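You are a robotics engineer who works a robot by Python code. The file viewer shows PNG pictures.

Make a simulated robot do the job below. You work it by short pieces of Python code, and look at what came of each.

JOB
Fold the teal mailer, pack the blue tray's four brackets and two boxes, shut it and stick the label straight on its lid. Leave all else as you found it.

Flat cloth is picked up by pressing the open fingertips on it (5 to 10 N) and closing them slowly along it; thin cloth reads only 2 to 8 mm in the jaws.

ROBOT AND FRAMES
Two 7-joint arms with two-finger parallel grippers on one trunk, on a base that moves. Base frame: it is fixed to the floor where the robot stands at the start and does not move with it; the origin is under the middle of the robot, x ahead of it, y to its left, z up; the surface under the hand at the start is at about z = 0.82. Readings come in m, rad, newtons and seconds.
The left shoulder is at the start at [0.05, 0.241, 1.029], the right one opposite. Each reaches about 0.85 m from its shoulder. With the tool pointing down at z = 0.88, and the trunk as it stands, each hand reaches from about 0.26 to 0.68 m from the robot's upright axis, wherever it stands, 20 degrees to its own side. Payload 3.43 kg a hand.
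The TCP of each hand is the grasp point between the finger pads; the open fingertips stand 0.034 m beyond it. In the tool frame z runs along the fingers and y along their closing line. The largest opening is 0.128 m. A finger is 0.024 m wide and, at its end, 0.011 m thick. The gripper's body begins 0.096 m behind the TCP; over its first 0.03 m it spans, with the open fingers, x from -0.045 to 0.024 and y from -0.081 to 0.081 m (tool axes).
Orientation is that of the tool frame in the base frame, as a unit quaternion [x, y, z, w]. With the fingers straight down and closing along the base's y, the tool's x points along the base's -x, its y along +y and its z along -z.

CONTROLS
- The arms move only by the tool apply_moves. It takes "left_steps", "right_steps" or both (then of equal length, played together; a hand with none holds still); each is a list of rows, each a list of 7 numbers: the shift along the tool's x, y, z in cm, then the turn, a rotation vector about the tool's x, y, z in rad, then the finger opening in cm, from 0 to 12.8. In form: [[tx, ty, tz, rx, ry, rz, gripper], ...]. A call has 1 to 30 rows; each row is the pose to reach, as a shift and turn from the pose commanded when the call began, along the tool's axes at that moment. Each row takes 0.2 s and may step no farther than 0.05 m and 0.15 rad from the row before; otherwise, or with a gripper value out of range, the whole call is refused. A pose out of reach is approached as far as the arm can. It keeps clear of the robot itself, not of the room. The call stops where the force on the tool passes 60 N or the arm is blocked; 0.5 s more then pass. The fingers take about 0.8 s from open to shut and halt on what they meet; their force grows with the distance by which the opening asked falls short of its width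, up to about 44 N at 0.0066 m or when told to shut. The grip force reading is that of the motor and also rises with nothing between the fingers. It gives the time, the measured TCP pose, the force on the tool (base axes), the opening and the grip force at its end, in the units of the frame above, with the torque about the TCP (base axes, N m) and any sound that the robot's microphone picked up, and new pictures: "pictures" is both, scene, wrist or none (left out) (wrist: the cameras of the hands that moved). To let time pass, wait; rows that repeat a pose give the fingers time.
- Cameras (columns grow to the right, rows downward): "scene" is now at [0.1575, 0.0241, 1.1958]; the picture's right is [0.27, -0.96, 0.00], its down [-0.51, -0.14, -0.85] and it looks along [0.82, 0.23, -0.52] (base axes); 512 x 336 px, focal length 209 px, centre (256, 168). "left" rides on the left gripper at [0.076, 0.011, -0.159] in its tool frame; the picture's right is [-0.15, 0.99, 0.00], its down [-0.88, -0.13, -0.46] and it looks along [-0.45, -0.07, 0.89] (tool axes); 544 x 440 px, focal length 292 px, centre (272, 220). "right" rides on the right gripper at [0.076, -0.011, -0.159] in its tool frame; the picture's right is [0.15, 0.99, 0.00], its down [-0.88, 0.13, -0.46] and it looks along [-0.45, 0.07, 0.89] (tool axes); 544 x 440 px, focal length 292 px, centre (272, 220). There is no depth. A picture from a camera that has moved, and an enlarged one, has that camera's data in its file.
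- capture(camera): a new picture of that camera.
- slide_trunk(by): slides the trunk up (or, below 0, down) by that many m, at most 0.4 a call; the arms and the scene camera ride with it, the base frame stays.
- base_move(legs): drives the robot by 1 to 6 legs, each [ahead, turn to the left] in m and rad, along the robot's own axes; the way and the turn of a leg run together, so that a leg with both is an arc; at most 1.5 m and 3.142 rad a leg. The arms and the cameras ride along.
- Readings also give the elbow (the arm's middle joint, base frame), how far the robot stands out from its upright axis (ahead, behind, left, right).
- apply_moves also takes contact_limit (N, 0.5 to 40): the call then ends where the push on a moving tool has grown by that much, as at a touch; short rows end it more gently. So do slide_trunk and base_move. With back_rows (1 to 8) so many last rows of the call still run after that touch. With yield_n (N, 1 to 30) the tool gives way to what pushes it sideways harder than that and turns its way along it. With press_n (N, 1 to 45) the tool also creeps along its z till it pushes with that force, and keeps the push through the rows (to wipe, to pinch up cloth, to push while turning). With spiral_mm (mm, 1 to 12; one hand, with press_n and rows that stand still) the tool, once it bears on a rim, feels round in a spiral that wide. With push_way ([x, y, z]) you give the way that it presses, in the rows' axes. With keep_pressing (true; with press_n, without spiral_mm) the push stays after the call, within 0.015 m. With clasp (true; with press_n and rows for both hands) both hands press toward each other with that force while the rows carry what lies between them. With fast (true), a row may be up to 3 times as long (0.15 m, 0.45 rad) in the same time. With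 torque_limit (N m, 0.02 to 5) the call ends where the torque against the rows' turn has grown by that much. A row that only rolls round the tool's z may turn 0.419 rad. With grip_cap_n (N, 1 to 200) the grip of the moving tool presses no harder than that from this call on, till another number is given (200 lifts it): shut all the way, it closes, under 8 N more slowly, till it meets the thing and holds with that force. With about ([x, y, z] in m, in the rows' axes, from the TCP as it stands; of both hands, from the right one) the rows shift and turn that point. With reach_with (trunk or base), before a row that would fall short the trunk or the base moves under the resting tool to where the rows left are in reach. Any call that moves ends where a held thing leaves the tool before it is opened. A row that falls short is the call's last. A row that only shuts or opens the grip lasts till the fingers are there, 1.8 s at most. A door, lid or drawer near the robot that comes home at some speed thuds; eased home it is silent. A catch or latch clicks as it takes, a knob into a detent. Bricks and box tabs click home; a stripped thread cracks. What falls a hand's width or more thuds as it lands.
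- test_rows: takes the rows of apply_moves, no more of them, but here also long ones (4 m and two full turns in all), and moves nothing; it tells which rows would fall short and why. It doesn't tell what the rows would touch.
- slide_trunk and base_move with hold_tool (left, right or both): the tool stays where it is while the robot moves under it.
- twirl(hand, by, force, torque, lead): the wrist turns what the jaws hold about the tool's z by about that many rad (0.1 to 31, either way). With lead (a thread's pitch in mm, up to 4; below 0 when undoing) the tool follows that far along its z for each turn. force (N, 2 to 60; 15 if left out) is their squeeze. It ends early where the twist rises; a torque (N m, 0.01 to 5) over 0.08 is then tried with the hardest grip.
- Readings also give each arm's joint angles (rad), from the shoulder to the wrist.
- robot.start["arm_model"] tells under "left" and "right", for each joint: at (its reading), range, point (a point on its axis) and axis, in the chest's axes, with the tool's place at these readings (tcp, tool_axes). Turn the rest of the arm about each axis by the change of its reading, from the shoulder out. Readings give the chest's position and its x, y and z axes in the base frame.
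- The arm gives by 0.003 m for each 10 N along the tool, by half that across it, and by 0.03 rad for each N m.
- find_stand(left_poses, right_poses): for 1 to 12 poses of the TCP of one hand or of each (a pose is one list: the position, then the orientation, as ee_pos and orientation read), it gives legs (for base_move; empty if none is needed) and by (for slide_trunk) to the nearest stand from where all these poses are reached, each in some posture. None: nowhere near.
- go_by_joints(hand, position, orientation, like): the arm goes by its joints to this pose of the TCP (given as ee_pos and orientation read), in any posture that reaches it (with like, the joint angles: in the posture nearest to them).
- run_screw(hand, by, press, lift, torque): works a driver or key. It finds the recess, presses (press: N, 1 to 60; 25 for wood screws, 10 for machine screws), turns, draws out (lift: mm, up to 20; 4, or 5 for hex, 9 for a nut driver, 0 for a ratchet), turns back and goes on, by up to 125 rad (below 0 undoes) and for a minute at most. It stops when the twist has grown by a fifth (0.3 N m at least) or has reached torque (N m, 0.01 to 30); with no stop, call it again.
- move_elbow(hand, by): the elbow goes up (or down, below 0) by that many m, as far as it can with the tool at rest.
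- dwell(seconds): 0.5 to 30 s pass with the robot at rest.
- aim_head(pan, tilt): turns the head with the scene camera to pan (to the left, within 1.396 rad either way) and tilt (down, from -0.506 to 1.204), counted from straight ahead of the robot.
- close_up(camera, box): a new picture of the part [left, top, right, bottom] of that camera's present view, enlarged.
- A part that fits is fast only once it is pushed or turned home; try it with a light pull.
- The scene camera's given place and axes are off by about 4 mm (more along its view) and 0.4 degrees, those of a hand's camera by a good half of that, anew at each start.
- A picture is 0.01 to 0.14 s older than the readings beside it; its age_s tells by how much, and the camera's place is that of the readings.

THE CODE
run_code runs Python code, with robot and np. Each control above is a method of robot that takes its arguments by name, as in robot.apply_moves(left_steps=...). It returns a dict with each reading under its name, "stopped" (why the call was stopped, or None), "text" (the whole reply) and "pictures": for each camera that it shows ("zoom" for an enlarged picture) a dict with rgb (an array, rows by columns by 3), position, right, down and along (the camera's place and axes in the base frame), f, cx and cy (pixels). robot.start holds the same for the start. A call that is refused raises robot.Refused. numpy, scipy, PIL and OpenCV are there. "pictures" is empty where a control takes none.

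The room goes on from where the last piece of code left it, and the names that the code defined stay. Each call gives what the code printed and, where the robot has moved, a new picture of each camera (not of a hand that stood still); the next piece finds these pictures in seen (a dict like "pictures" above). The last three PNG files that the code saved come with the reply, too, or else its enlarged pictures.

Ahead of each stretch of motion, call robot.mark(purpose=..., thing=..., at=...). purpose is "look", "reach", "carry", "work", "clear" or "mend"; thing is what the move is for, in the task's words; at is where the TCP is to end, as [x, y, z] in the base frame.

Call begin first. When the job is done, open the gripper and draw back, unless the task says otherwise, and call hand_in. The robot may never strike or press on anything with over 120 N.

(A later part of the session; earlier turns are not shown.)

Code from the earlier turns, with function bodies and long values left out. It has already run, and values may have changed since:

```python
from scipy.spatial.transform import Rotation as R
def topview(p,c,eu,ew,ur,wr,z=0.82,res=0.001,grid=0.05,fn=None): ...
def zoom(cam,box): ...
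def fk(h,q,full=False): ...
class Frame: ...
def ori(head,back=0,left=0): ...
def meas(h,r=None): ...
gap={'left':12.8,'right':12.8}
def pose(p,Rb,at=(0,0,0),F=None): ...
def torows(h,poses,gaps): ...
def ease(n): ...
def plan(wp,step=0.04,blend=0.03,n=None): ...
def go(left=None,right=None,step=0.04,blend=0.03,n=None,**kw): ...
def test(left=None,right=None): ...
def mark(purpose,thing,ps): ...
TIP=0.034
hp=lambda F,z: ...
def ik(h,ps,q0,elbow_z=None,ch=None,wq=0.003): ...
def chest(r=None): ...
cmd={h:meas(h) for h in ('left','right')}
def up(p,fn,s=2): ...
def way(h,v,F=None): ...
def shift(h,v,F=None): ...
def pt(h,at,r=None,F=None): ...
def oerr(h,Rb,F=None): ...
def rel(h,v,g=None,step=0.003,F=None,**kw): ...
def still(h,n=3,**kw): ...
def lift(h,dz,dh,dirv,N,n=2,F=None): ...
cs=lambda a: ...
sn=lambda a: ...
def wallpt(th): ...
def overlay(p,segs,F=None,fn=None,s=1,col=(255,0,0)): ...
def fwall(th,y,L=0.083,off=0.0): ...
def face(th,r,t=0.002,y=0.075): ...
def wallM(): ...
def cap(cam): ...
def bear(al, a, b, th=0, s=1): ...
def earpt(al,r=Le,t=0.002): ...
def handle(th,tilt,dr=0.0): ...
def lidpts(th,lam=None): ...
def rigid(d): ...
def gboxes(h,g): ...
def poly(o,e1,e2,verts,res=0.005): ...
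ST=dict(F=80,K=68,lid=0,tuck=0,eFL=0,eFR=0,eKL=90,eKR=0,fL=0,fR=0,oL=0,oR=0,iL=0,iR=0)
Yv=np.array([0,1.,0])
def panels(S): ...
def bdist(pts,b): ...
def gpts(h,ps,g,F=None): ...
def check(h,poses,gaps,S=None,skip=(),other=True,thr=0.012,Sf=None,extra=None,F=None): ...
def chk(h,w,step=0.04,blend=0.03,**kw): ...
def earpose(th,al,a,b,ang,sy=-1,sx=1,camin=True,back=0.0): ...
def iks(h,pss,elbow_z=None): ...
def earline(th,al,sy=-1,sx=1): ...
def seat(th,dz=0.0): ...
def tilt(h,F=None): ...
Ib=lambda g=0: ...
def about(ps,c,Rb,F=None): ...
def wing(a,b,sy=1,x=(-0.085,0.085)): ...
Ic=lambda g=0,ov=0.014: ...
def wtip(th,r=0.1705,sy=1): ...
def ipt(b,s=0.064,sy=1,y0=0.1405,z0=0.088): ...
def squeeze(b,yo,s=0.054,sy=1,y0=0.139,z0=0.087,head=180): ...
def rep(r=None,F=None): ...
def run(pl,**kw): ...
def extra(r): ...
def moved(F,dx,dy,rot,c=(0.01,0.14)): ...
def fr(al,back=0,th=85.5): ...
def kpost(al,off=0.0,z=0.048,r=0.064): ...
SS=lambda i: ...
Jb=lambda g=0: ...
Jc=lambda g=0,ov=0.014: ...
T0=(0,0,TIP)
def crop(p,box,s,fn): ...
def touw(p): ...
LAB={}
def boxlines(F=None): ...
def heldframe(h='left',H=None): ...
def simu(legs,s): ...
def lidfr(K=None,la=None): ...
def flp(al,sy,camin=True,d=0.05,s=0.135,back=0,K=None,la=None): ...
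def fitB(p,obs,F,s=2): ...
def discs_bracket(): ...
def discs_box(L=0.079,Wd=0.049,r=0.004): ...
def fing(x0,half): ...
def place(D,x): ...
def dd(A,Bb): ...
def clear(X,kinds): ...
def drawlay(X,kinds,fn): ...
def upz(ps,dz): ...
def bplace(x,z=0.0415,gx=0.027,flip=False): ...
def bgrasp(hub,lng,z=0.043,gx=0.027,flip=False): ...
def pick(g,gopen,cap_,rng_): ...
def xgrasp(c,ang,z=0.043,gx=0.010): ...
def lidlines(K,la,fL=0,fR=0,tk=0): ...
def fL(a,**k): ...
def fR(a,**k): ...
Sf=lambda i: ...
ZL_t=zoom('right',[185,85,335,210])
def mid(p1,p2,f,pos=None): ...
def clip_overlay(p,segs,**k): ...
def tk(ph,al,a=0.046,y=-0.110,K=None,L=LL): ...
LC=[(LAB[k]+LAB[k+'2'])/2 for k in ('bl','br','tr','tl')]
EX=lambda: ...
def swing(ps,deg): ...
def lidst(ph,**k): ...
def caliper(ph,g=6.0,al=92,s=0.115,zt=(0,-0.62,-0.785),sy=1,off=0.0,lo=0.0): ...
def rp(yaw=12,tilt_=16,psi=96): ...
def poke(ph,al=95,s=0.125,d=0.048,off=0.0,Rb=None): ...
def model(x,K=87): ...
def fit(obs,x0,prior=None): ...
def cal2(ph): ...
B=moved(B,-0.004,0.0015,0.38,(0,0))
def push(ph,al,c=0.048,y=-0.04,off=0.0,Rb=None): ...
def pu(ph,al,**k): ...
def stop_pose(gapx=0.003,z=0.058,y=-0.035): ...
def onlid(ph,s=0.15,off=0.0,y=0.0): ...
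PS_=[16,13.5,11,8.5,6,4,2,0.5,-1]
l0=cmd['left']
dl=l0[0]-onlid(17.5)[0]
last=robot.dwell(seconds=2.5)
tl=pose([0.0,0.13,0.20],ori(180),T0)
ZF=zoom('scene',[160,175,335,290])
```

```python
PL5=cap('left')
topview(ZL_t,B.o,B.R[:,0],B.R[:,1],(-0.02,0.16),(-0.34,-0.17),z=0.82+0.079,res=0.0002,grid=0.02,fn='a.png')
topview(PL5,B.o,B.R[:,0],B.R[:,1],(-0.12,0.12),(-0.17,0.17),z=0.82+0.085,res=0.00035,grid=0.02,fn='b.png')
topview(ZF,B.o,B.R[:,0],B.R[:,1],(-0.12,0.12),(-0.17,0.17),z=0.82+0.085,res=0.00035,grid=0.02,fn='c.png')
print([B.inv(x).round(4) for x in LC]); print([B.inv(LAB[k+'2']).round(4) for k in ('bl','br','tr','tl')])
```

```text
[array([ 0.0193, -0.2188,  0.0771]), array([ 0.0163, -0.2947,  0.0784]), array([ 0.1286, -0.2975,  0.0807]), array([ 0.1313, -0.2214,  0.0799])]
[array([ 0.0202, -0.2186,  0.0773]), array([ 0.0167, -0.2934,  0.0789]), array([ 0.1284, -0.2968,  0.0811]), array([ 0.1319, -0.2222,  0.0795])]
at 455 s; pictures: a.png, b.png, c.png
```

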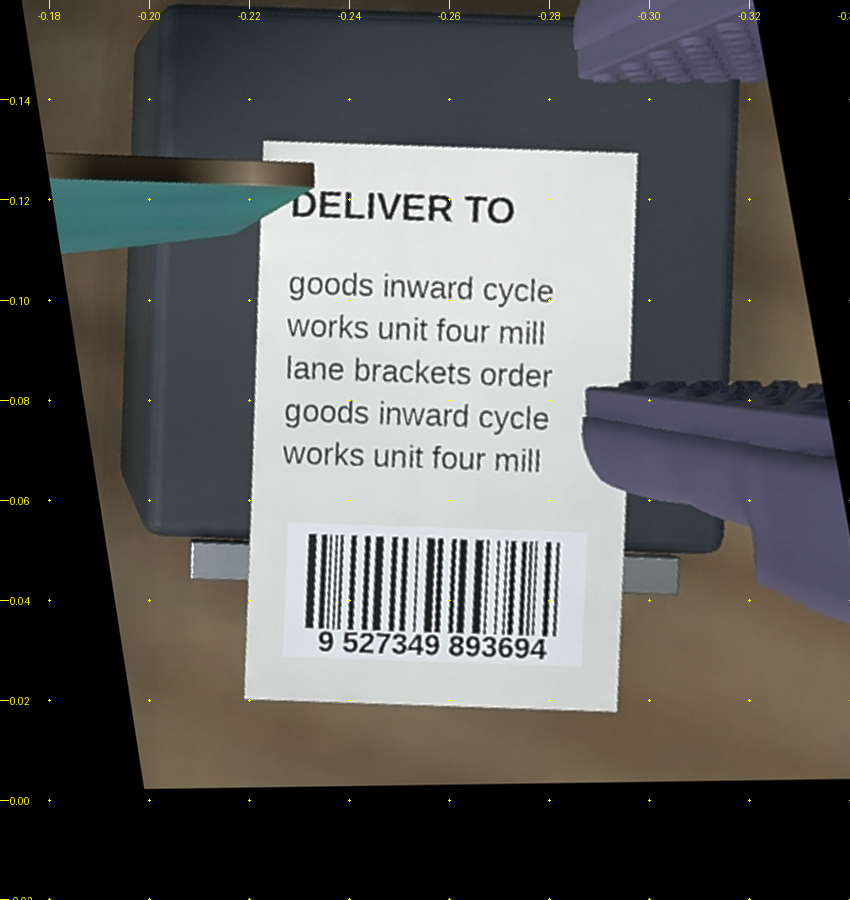

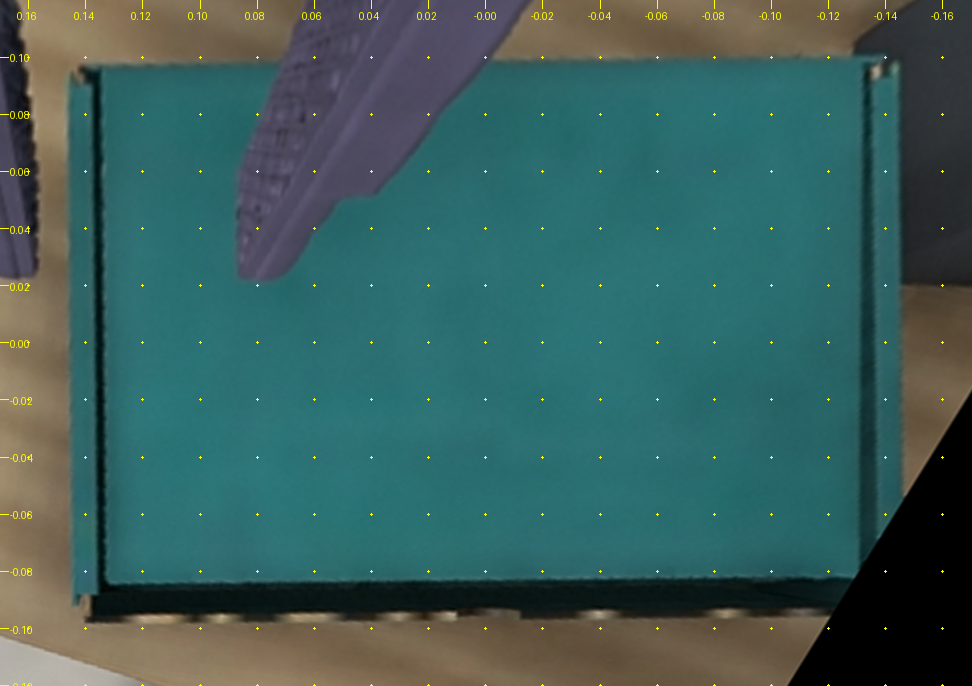

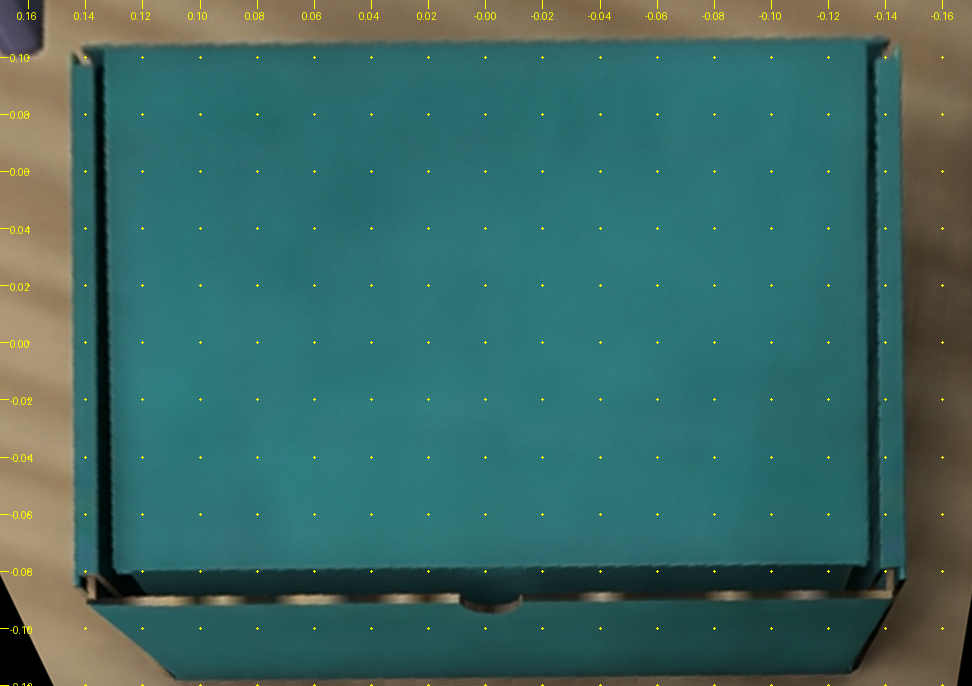

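```python
LF=moved(Frame(B.p([0.019,-0.2565,0]),B.th),0,0,-1.75,(0,0))
LT=Frame(B.p([0.007,-0.0185,0]),B.th+np.radians(0.6))      # label's centre on the lid
def hz(beta,cam=-1):
    z=np.array([cs(beta),0,-sn(beta)]); x=cam*Yv; return np.c_[x,np.cross(z,x),z]
def lg(xt,z=0.078,beta=8,cam=-1,F=None,y=0): return pose([xt,y,z],hz(beta,cam),T0,F or LF)
ch0=chest(); back=0.18
ch1=(ch0[0]-ch0[1][:,0]*back,ch0[1])
for cam in (-1,1):
    q=np.array(last['right_joint angles']); print(cam)
    r0=(cmd['right'][0]-ch0[1][:,0]*back,cmd['right'][1]); pre=lg(-0.05,0.087,cam=cam)
    for ps in [mid(r0,pre,0.33),mid(r0,pre,0.66),pre,lg(0.017,cam=cam),lg(0.0,0.14,14,cam),lg(-0.039,0.11,14,cam,LT)]:
        q,e,er,el=ik('right',ps,q,ch=ch1,wq=0.02); print('  ',q.round(2),round(e,4),round(er,3),el.round(2))
q=np.array(last['left_joint angles'])
for x_,bk,lf in ((0.045,20,0),(0.045,28,0),(-0.045,28,0)):
    q,e,er,el=ik('left',pose([x_,0,0.086],ori(180,back=bk,left=lf),T0,LT),q,ch=ch1,wq=0.02); print('L ',q.round(2),round(e,4),round(er,3),el.round(2))
```

```text
-1
   [-0.1   1.43 -0.66  2.21  0.64  0.57 -2.48] 0.0 0.0 [ 0.06 -0.55 -0.06]
   [-0.39  0.6  -0.17  2.2   0.78  0.05 -2.45] 0.0 0.0 [-0.03 -0.41 -0.25]
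   [-0.15 -0.35  0.03  2.15 -0.02 -0.55 -1.9 ] 0.0 0.0 [ 0.02 -0.14 -0.29]
   [ 0.06 -0.33  0.1   1.91 -0.03 -0.52 -1.88] 0.0 0.0 [ 0.09 -0.14 -0.29]
   [ 0.17 -0.35  0.05  2.12 -0.17 -0.92 -1.8 ] 0.0 0.0 [ 0.12 -0.14 -0.28]
   [ 0.1  -0.35 -0.68  1.82 -0.97 -0.98 -0.94] 0.0 0.0 [ 0.09 -0.12 -0.28]
1
   [ 0.34  1.62 -0.75  2.46 -1.68  0.2  -0.79] 0.003 0.008 [ 0.06 -0.55  0.01]
   [-0.04  0.87 -0.29  2.46 -2.81  0.89 -0.57] 0.004 0.005 [ 0.06 -0.47 -0.2 ]
   [-0.16 -0.35  0.13  2.13 -2.81  0.52 -2.2 ] 0.0127 0.074 [ 0.02 -0.14 -0.29]
   [ 0.06 -0.35  0.2   1.89 -2.81  0.49 -2.24] 0.0116 0.071 [ 0.09 -0.14 -0.29]
   [ 0.13 -0.35  0.26  2.09 -2.81  0.85 -2.19] 0.0281 0.17 [ 0.11 -0.14 -0.29]
   [-0.18 -0.35 -0.26  1.87 -2.81  0.24 -2.24] 0.0654 0.384 [ 0.02 -0.13 -0.29]
L  [ 1.76  0.07 -1.88  0.97  1.62 -1.21  0.92] 0.0 0.0 [0.36 0.24 0.05]
L  [ 1.79  0.14 -1.93  1.2   1.45 -1.11  1.13] 0.0 0.0 [0.35 0.27 0.06]
L  [ 1.88  0.26 -1.95  1.64  1.35 -1.17  1.46] 0.0 0.0 [0.34 0.3  0.09]
at 455 s; pictures: none, as the robot has not moved
```

```python
mark('reach','label',lg(0.017))
r=robot.base_move(legs=[[-0.18,0.0]]); last=r; extra(r); rep(r)
for h in ('left','right'): cmd[h]=meas(h)
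print(last['robot x, y, heading'])
r0=cmd['right']; pre=lg(-0.045,0.0865)
wR=[(mid(r0,pre,0.5,[-0.23,-0.24,0.14]),1.5),(lg(-0.09,0.095),2.4),(pre,2.4)]
ST.update(lid=180-(-1.5)-87,fL=88,fR=88,tuck=85)
chk('right',wR,thr=0.05,extra=EX(),blend=0.02)
pl=plan({'right':wR},0.04,0.02)
print(len(pl['right'][0])); r=robot.test_rows(right_steps=torows('right',*pl['right'])); print(r['text'])
test(right=wR+[(lg(0.017),2),(lg(0.0,0.14,14),0),(lg(-0.039,0.11,14,-1,LT),0)])
```

```text
t 457.1 stopped: None
 l box [-175.9, 128.0, 230.8] F [0.2, 0.3, 0.0] T [-0.02, 0.01, 0.01] gap 0.0356 gf 0.2 q [2.06, 0.73, -1.73, 1.8, 1.96, -1.65, 1.04]
 r box [-304.9, -200.8, 146.6] F [0.0, 1.0, 1.2] T [-0.0, 0.01, -0.03] gap 0.0000 gf 33.5 q [0.24, 1.67, -0.75, 2.35, -0.18, 0.62, -2.05]
[0.064, 0.0728, -0.068]
right 44 rows; near: {'table/': (0.0148, 29), 'label/f+': (0.0455, 43), 'label/f-': (0.0467, 43)}
23
every row is in reach
right hand would fall short: row 5, 6 (row 5: joint 5, 7 at its end (1 is at the shoulder); short by 0.028 m and 0.052 rad; another posture of the arm reaches the last pose; with reach_with the robot looks for a place from which the rows are in reach)
at 457 s; pictures: scene, right, left
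```

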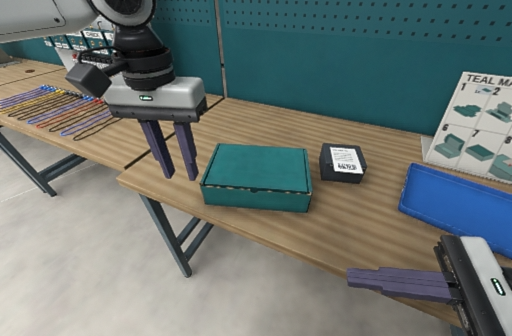

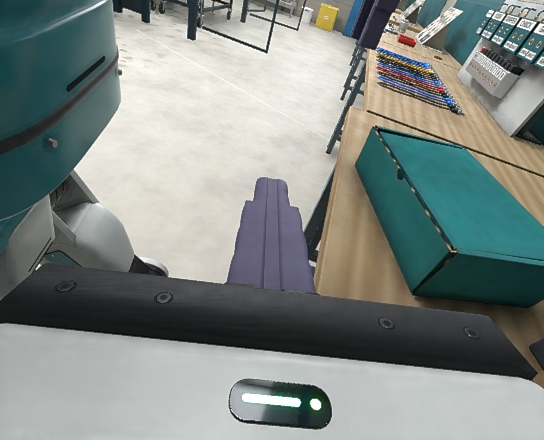

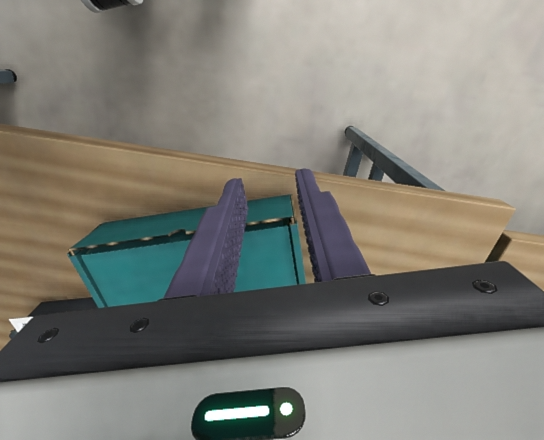

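```python
rng=np.random.default_rng(1)
for cam in (-1,1):
    for nm,ps in (('pick',lg(0.017,cam=cam)),('place',lg(-0.039,0.11,14,cam,LT))):
        for ez in (-0.08,-0.18):
            sols=[]
            for q5,q6,q7 in ((0,-0.8,0),(0,-0.8,-2.5),(0,-0.8,2),(2.3,0.8,0),(-2.3,0.8,0),(2.3,0.8,2),(-2.3,0.8,-2),(2.3,0.8,-2),(-2.3,0.8,2)):
                q,e,er,el=ik('right',ps,np.array([0.6,0.4,-1.0,1.9,q5,q6,q7]),elbow_z=ez,wq=0.002)
                if e<0.001 and abs(el[2]-ez)<0.03 and not any(np.abs(q-s).max()<0.2 for s in sols): sols.append(q)
            print(cam,nm,ez,[s.round(2).tolist() for s in sols])
```

```text
-1 pick -0.08 [[1.24, 0.8, -1.87, 1.93, -0.41, -1.28, 0.38], [1.24, 0.8, -1.87, 1.93, 2.73, 1.28, -2.76]]
-1 pick -0.18 [[0.66, 0.78, -1.16, 1.93, -0.54, -1.08, -0.02]]
-1 place -0.08 [[1.33, 0.12, -1.83, 1.84, -0.03, -1.73, 0.25]]
-1 place -0.18 [[0.94, 0.15, -1.47, 1.84, -0.37, -1.65, -0.14], [0.89, 0.14, -1.41, 1.84, 2.73, 1.63, 2.95]]
1 pick -0.08 [[1.24, 0.8, -1.87, 1.93, -0.41, -1.28, -2.76], [1.24, 0.8, -1.87, 1.93, 2.73, 1.28, 0.38]]
1 pick -0.18 [[0.66, 0.78, -1.16, 1.93, 2.61, 1.08, -0.02]]
1 place -0.08 [[1.33, 0.12, -1.83, 1.84, -0.03, -1.73, -2.89]]
1 place -0.18 [[0.89, 0.14, -1.41, 1.84, -0.41, -1.63, 2.95], [0.94, 0.15, -1.47, 1.84, 2.77, 1.65, -0.14]]
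at 457 s; pictures: none, as the robot has not moved
```

```python
q0_=np.array(last['right_joint angles'])
preH=lg(-0.075,0.112)
q1_,e,er,el=ik('right',preH,np.array([0.66,0.78,-1.16,1.93,-0.54,-1.08,-0.02]),elbow_z=-0.12,wq=0.002); print(q1_.round(2),e,el)
c_,A_=chest()
def fkw(h,q): p,Rm=fk(h,q); return (c_+A_@p,A_@Rm)
e0=fkw('right',q0_); dp=cmd['right'][0]-e0[0]; dR=cmd['right'][1]@e0[1].T; print(dp)
N=24; fs=ease(N)
JP=[]
for f in fs:
    p,Rm=fkw('right',q0_*(1-f)+q1_*f); JP.append((p+dp*(1-f),R.from_rotvec(R.from_matrix(dR).as_rotvec()*(1-f)).as_matrix()@Rm))
print([(B.inv(x[0])*1000).round().tolist() for x in JP[::3]])
allp=[cmd['right']]+JP
print(max(np.linalg.norm(a[0]-b[0]) for a,b in zip(allp[:-1],allp[1:])),max(R.from_matrix(a[1].T@b[1]).magnitude() for a,b in zip(allp[:-1],allp[1:])))
check('right',JP,[2]*N,thr=0.06,extra=EX())
rows=JP+[lg(-0.03,0.083),lg(0.017),lg(0.0,0.14,14),lg(-0.039,0.11,14,-1,LT)]
r=robot.test_rows(right_steps=torows('right',rows,[2]*len(rows))); print(r['text'])
```

```text
[ 0.92  0.94 -1.57  2.3  -0.52 -1.43  0.12] 1.8094948722282597e-07 [ 0.20699964 -0.48066461 -0.12028413]
[-0.00068193  0.0004258   0.00069459]
[[-295.0, -200.0, 142.0], [-243.0, -201.0, 122.0], [-198.0, -205.0, 107.0], [-159.0, -212.0, 96.0], [-129.0, -221.0, 91.0], [-107.0, -230.0, 91.0], [-94.0, -240.0, 98.0], [-89.0, -249.0, 110.0]]
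0.019145415461648562 0.11996530420247953
right 24 rows; near: {'table/': (0.0276, 15), 'F/f-': (0.0453, 12), 'eFR/f-': (0.0459, 12), 'oR/f-': (0.0434, 12), 'iR/f-': (0.0505, 13), 'lid/f-': (0.0598, 13)}
every row is in reach
at 457 s; pictures: scene
```

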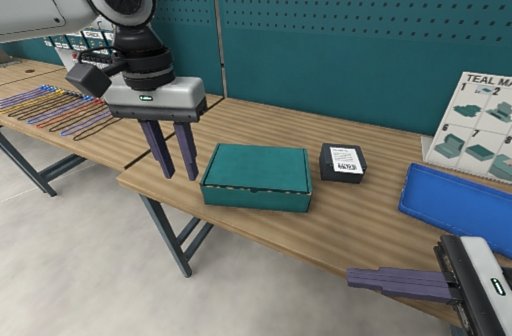

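```python
pre=lg(-0.035,0.0855)
q1_,e,er,el=ik('right',pre,q1_,elbow_z=-0.13,wq=0.002); print(q1_.round(2))
N=22; JP=[]
for f in ease(N):
    p,Rm=fkw('right',q0_*(1-f)+q1_*f); JP.append((p+dp*(1-f)+B.v([0,-0.02,0.028])*np.sin(np.pi*f),R.from_rotvec(R.from_matrix(dR).as_rotvec()*(1-f)).as_matrix()@Rm))
print([(B.inv(x[0])*1000).round().tolist() for x in JP[::3]])
allp=[cmd['right']]+JP
print(max(R.from_matrix(a[1].T@b[1]).magnitude() for a,b in zip(allp[:-1],allp[1:])))
check('right',JP,[2.4]*N,thr=0.06,extra=EX())
rows=JP+[lg(0.017),lg(0.0,0.14,14),lg(-0.039,0.11,14,-1,LT)]
r=robot.test_rows(right_steps=torows('right',rows,[2]*len(rows))); print(r['text'])
assert 'every row' in r['text']
mark('reach','label',lg(0.017))
r=run({'right':(JP,list(2.4*ease(N)))}); rep(); print(r['right_elbow'])
print((LF.inv(meas('right')[0]+meas('right')[1][:,2]*TIP)*1000).round(1))
lab=lambda F,z0=0.078,z1=0.080:[[(0,0.0375,z0),(0.112,0.0375,z1),(0.112,-0.0375,z1),(0,-0.0375,z0),(0,0.0375,z0)]]
overlay(cap('right'),lab(LF),F=LF,fn='a.png',s=2)
overlay(zoom('scene',[300,130,400,215]),lab(LF),F=LF,fn='c.png',s=2)
```

```text
[ 0.9   0.89 -1.54  2.12 -0.53 -1.31  0.16]
[[-293.0, -203.0, 144.0], [-231.0, -217.0, 131.0], [-177.0, -232.0, 119.0], [-132.0, -246.0, 108.0], [-97.0, -255.0, 97.0], [-71.0, -258.0, 89.0], [-55.0, -257.0, 87.0], [-50.0, -254.0, 90.0]]
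0.13426438659566972
right 22 rows; near: {'table/': (0.0204, 18), 'label/f+': (0.0356, 21), 'label/f-': (0.0371, 20)}
every row is in reach
t 462.3 stopped: None
 l box [-176.3, 128.0, 230.5] F [-0.2, -0.6, 0.2] T [-0.02, 0.02, -0.02] gap 0.0356 gf 0.1 q [2.06, 0.73, -1.73, 1.8, 1.96, -1.65, 1.04]
 r box [-51.0, -254.8, 90.4] F [0.7, 0.3, 0.2] T [-0.03, -0.02, 0.0] gap 0.0242 gf 0.1 q [0.18, 0.62, -0.68, 2.12, -0.62, -0.98, -0.39]
[0.1483, -0.341, 0.8888]
[-36.4  -0.5  85.6]
at 462 s; pictures: scene, right, a.png, c.png
```

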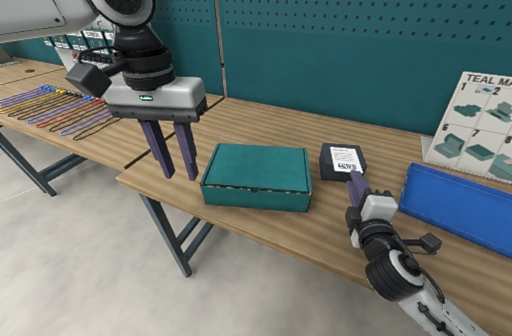

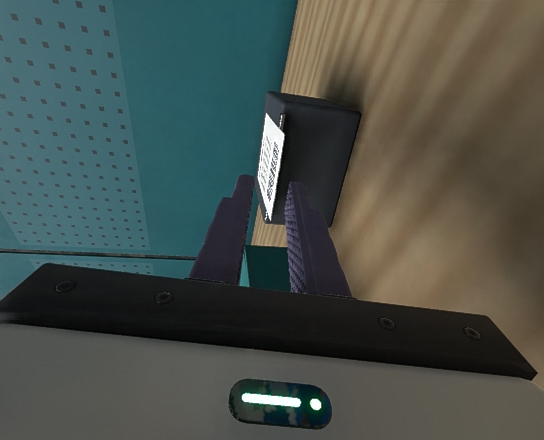

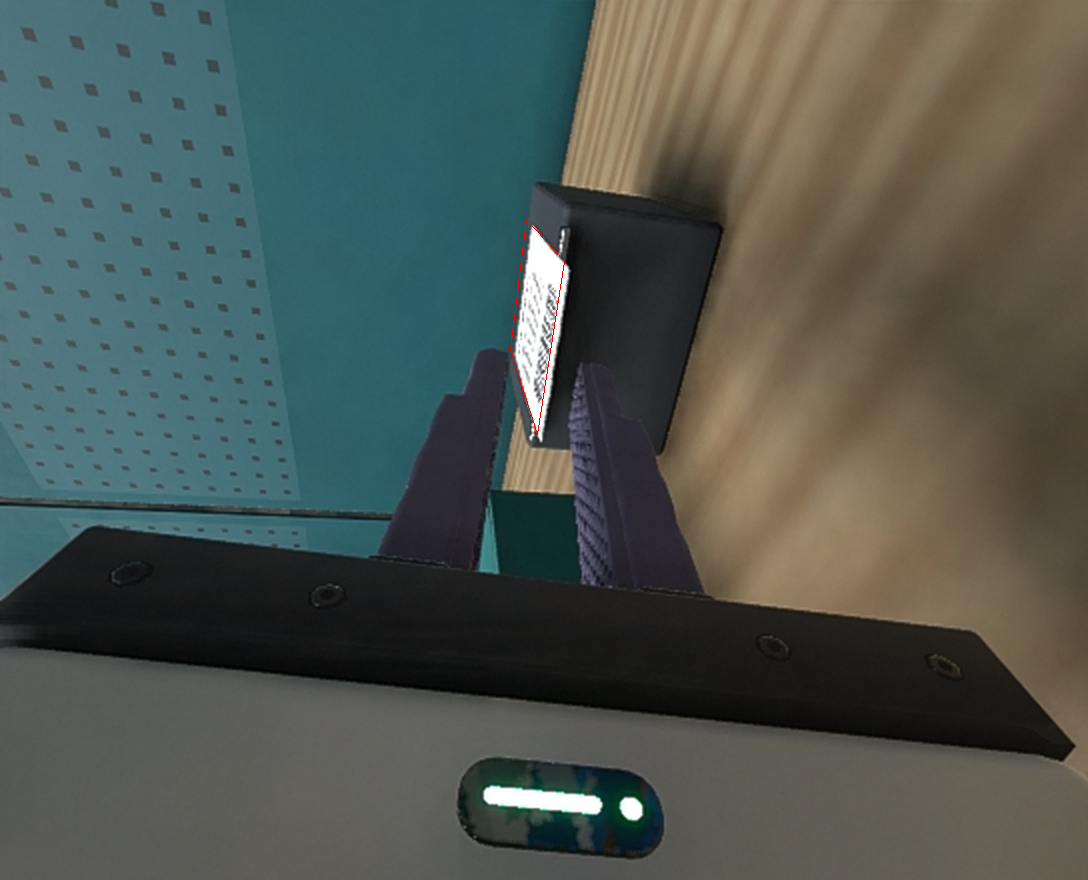

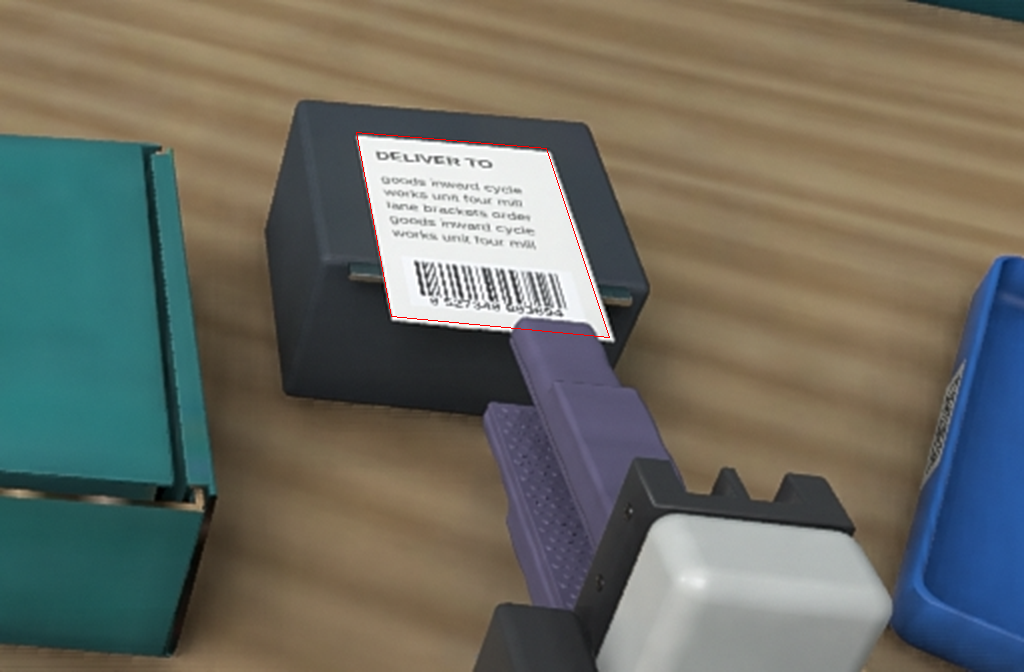

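```python
cmd['right']=(meas('right')[0],cmd['right'][1])
go(right=[(lg(-0.005,0.0795),2.0)],step=0.018)
r=go(right=[(lg(0.0165,0.0768),1.6)],step=0.005,contact_limit=3)
print((LF.inv(meas('right')[0]+meas('right')[1][:,2]*TIP)*1000).round(1), r['right_elbow'])
up(zoom('right',[215,90,335,260]),'a.png',2)
overlay(zoom('scene',[310,135,380,195]),lab(LF),F=LF,fn='c.png',s=2)
```

```text
t 463.1 stopped: None
 l box [-176.4, 128.0, 230.6] F [-1.5, 0.6, -0.5] T [-0.01, 0.02, 0.02] gap 0.0356 gf 0.0 q [2.06, 0.73, -1.73, 1.81, 1.96, -1.65, 1.04]
 r box [-19.9, -255.3, 85.6] F [0.2, -0.4, 0.2] T [-0.01, -0.01, -0.04] gap 0.0200 gf 0.1 q [0.26, 0.58, -0.68, 2.01, -0.59, -0.93, -0.39]
t 464.6 stopped: None
 l box [-176.3, 128.0, 230.5] F [-0.3, -0.5, -0.3] T [-0.03, 0.02, 0.01] gap 0.0356 gf 0.0 q [2.06, 0.73, -1.73, 1.8, 1.96, -1.65, 1.04]
 r box [2.3, -256.6, 80.6] F [0.1, -1.0, -0.4] T [-0.0, 0.02, 0.02] gap 0.0166 gf 0.1 q [0.3, 0.56, -0.68, 1.93, -0.58, -0.89, -0.39]
[17.  -0.7 75.8] [0.1812, -0.3311, 0.892]
at 465 s; pictures: scene, right, a.png, c.png
```

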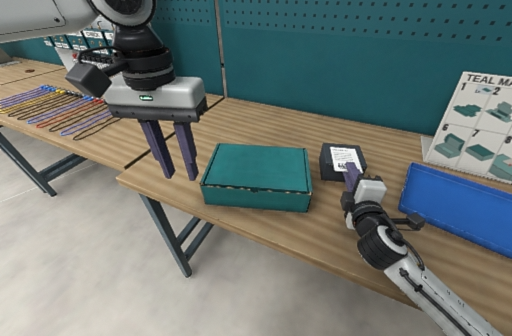

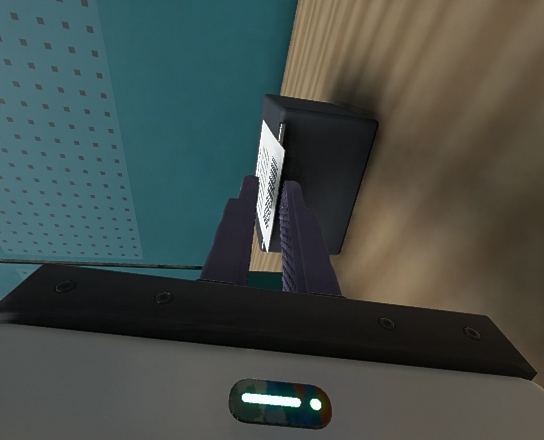

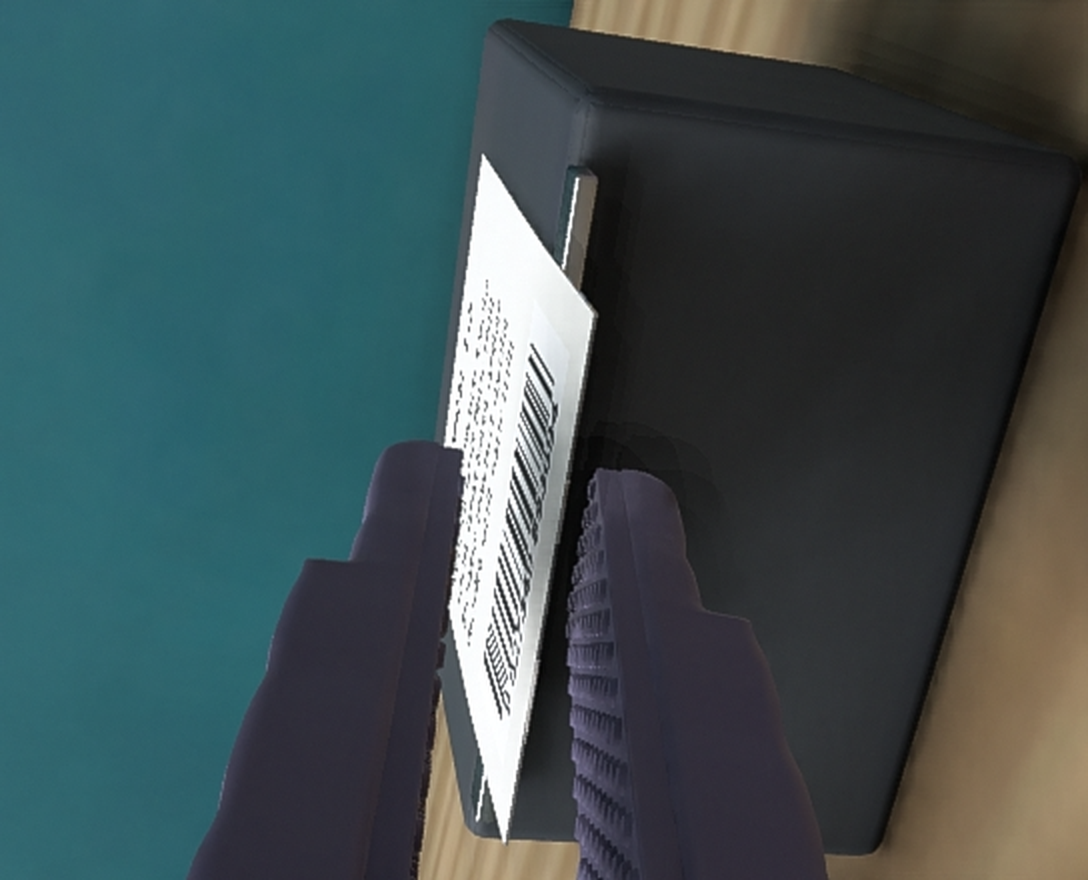

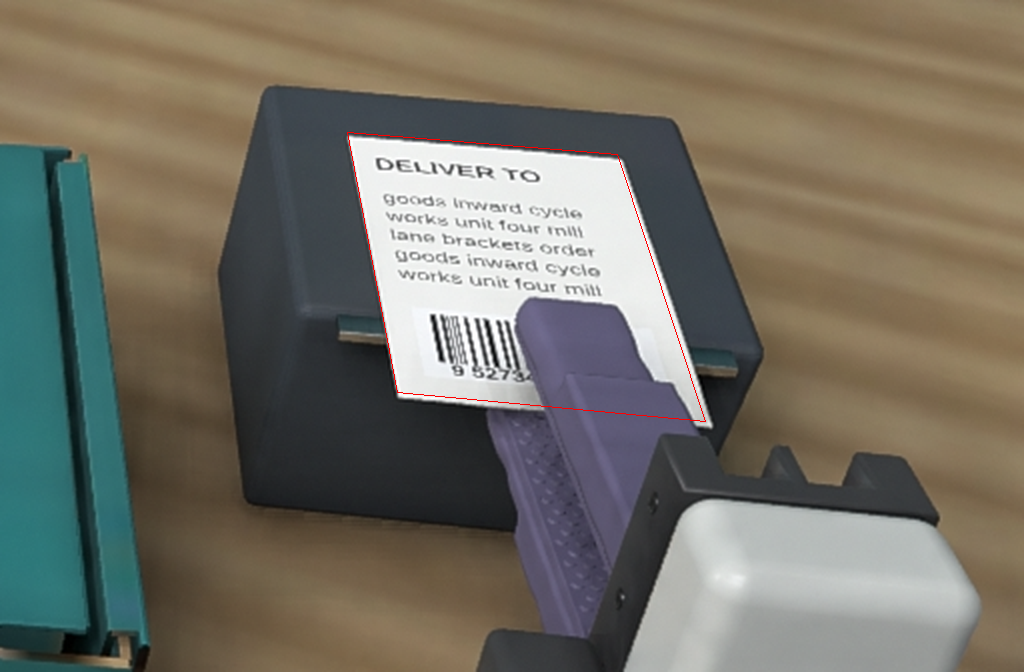

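```python
import inspect
print(LF.__dict__, LT.__dict__)
print(cmd, gap)
p=cap('right'); s=cap('scene')
from PIL import Image
Image.fromarray(p['rgb']).resize((1088,880)).save('r.png')
Image.fromarray(s['rgb']).resize((1024,672)).save('s.png')
```

```text
{'o': array([ 0.6659016 , -0.17464833,  0.82      ]), 'th': np.float64(-0.11588986233242347), 'R': array([[ 0.99329228,  0.11563063,  0.        ],
       [-0.11563063,  0.99329228, -0.        ],
       [-0.        ,  0.        ,  1.        ]])} {'o': array([0.67423312, 0.06350831, 0.82      ]), 'th': np.float64(-0.07487462491055673), 'R': array([[ 0.9971982 ,  0.07480468,  0.        ],
       [-0.07480468,  0.9971982 , -0.        ],
       [-0.        ,  0.        ,  1.        ]])}
{'left': (array([0.5045, 0.2251, 1.0508]), array([[-0.99611977,  0.0879211 ,  0.00390823],
       [ 0.0879131 ,  0.99612578, -0.00217413],
       [-0.00408424, -0.00182211, -0.99999   ]])), 'right': (array([ 0.64884765, -0.17266306,  0.90153189]), array([[-1.15630627e-01, -1.38239567e-01,  9.83625630e-01],
       [-9.93292282e-01,  1.60926730e-02, -1.14505318e-01],
       [-1.11022302e-16, -9.90268069e-01, -1.39173101e-01]]))} {'left': np.float64(3.6), 'right': np.float64(1.6)}
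at 465 s; pictures: r.png, s.png
```

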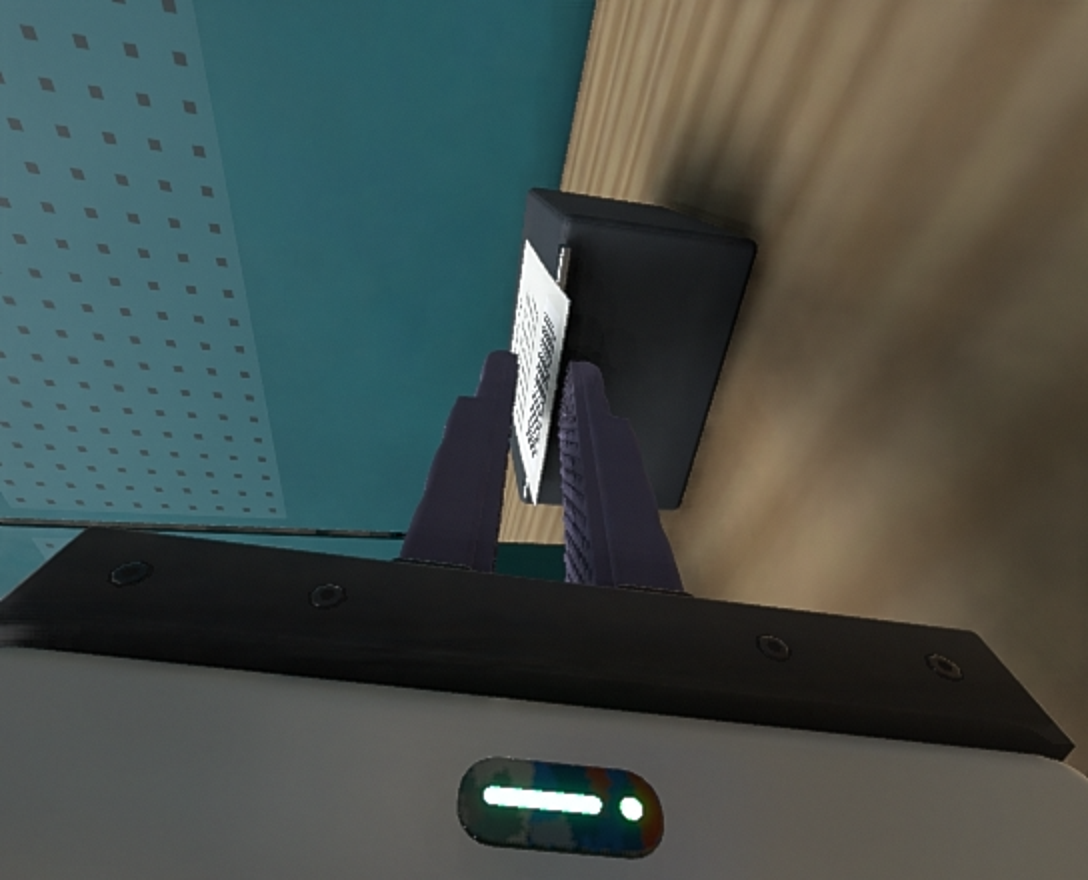

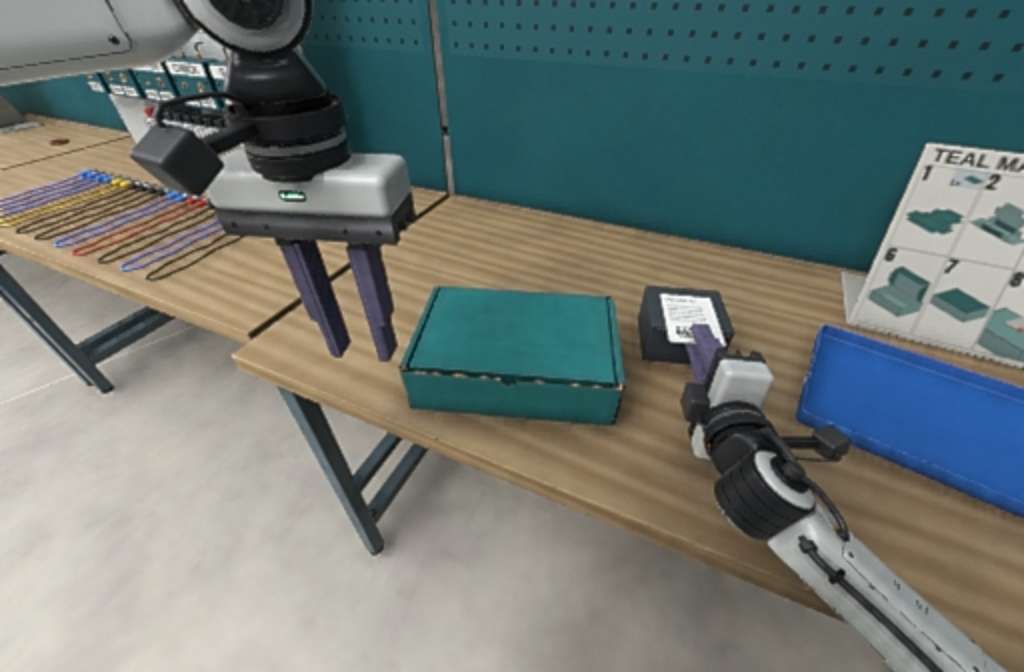

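```python
mark('reach','label',cmd['right'])
r=run({'right':([cmd['right']],[0])},grip_cap_n=20)
print(last['text'] if isinstance(last,dict) and 'text' in last else last)
z=zoom('right',[200,90,350,290]); Image.fromarray(z['rgb']).save('z.png')
z=zoom('scene',[300,125,400,200]); Image.fromarray(z['rgb']).save('z2.png')
```

```text
t: 466.0
left_ee_pos: [0.504, 0.2251, 1.0505]
left_orientation: [0.046, 0.999, -0.001, 0.003]
left_force: [-0.1, 0.2, -0.4]
left_mean force: [-0.1, 0.3, -0.03]
left_torque: [-0.01, -0.03, 0.01]
left_finger_gap: 0.0356
left_grip_force: 0.1
left_joint angles: [2.059, 0.726, -1.728, 1.806, 1.96, -1.651, 1.044]
left_elbow: [0.3599, 0.4865, 1.2558]
right_ee_pos: [0.6473, -0.1731, 0.9027]
right_orientation: [-0.501, 0.564, -0.49, 0.437]
right_force: [0.8, -0.7, 2.7]
right_mean force: [0.03, 0.08, 0.48]
right_torque: [-0.06, -0.13, 0.11]
right_finger_gap: 0.0002
right_grip_force: 18.9
right_joint angles: [0.3, 0.559, -0.674, 1.93, -0.579, -0.885, -0.387]
right_elbow: [0.1812, -0.3311, 0.892]
right joints allow a turn about the tool's z of: [1.92, -3.84]
trunk travel left (down, up): [-0.313, 0.088]
robot x, y, heading: [0.0686, 0.0747, -0.067]
stands out: [0.635, 0.28, 0.497, 0.466]
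chest position: [0.0655, 0.0748, 1.1413]
chest axes: [[0.9978, -0.0667, 0.0002], [0.0667, 0.9978, 0.0], [-0.0002, 0.0001, 1.0]]
head pan, tilt: [0.098, 0.719]
at 466 s; pictures: scene, right, z.png, z2.png
```

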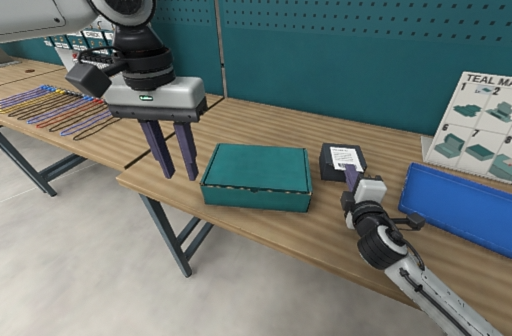

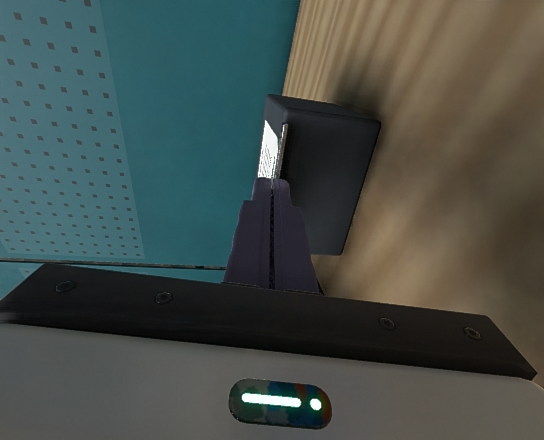

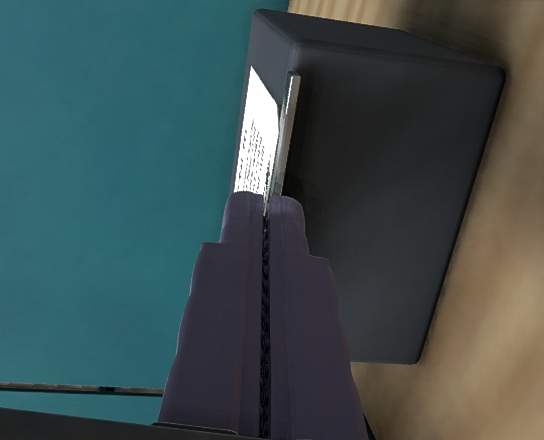

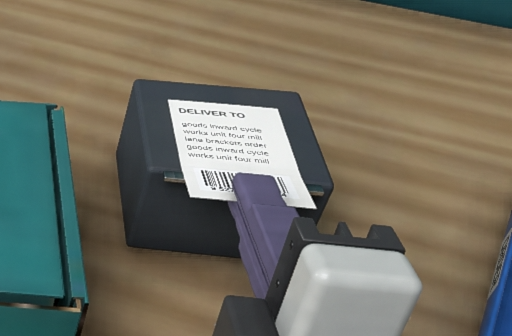

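```python
tg=lg(0.008,0.135,12)
mark('carry','label',tg)
r=go(right=[(tg,0)],step=0.006,contact_limit=6)
print(last['stopped'], pt('right',T0) if True else '')
z=zoom('right',[170,60,370,280]); Image.fromarray(z['rgb']).save('z.png')
z=zoom('scene',[300,105,410,200]); Image.fromarray(z['rgb']).save('z2.png')
```

```text
t 469.1 stopped: None
 l box [-176.3, 128.0, 230.5] F [0.1, -0.7, 0.1] T [-0.02, 0.01, -0.01] gap 0.0356 gf 0.1 q [2.06, 0.73, -1.73, 1.8, 1.96, -1.65, 1.04]
 r box [-5.7, -254.4, 140.8] F [0.7, 0.9, -0.5] T [-0.02, -0.02, 0.0] gap 0.0002 gf 18.1 q [0.42, 0.6, -0.66, 2.09, -0.3, -1.1, -0.57]
None [  27.6 -255.4  133.8]
at 469 s; pictures: scene, right, z.png, z2.png
```

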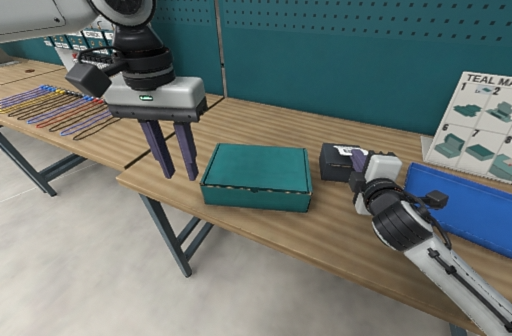

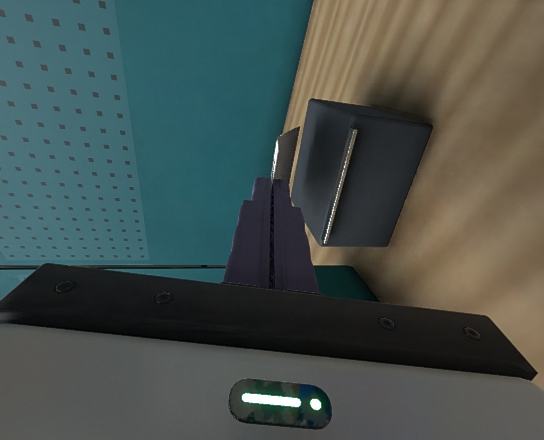

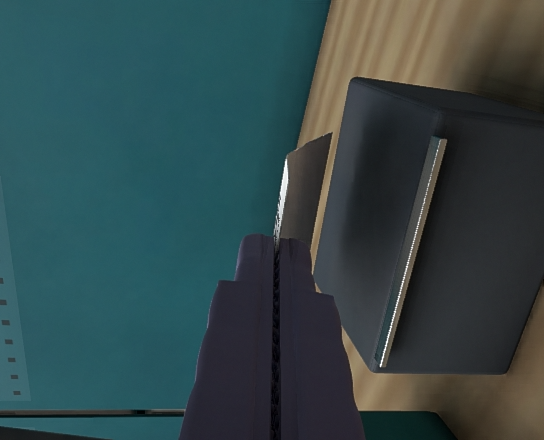

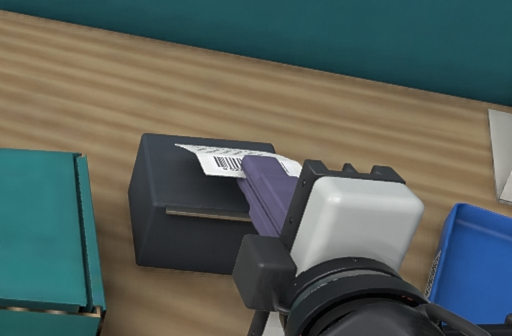

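```python
zr=zoom('right',[240,110,330,200]); Image.fromarray(zr['rgb']).resize((1000,1000),Image.LANCZOS).save('z.png'); print(zr['rgb'].shape)
zs=zoom('scene',[325,135,385,174]); Image.fromarray(zs['rgb']).resize((1024,672),Image.LANCZOS).save('z2.png'); print(zs['rgb'].shape)
pl=cap('left'); Image.fromarray(pl['rgb']).resize((1088,880)).save('l.png')
```

```text
(440, 544, 3)
(336, 512, 3)
<lambda> (F, z0=0.078, z1=0.08)
at 469 s; pictures: z.png, z2.png, l.png
```

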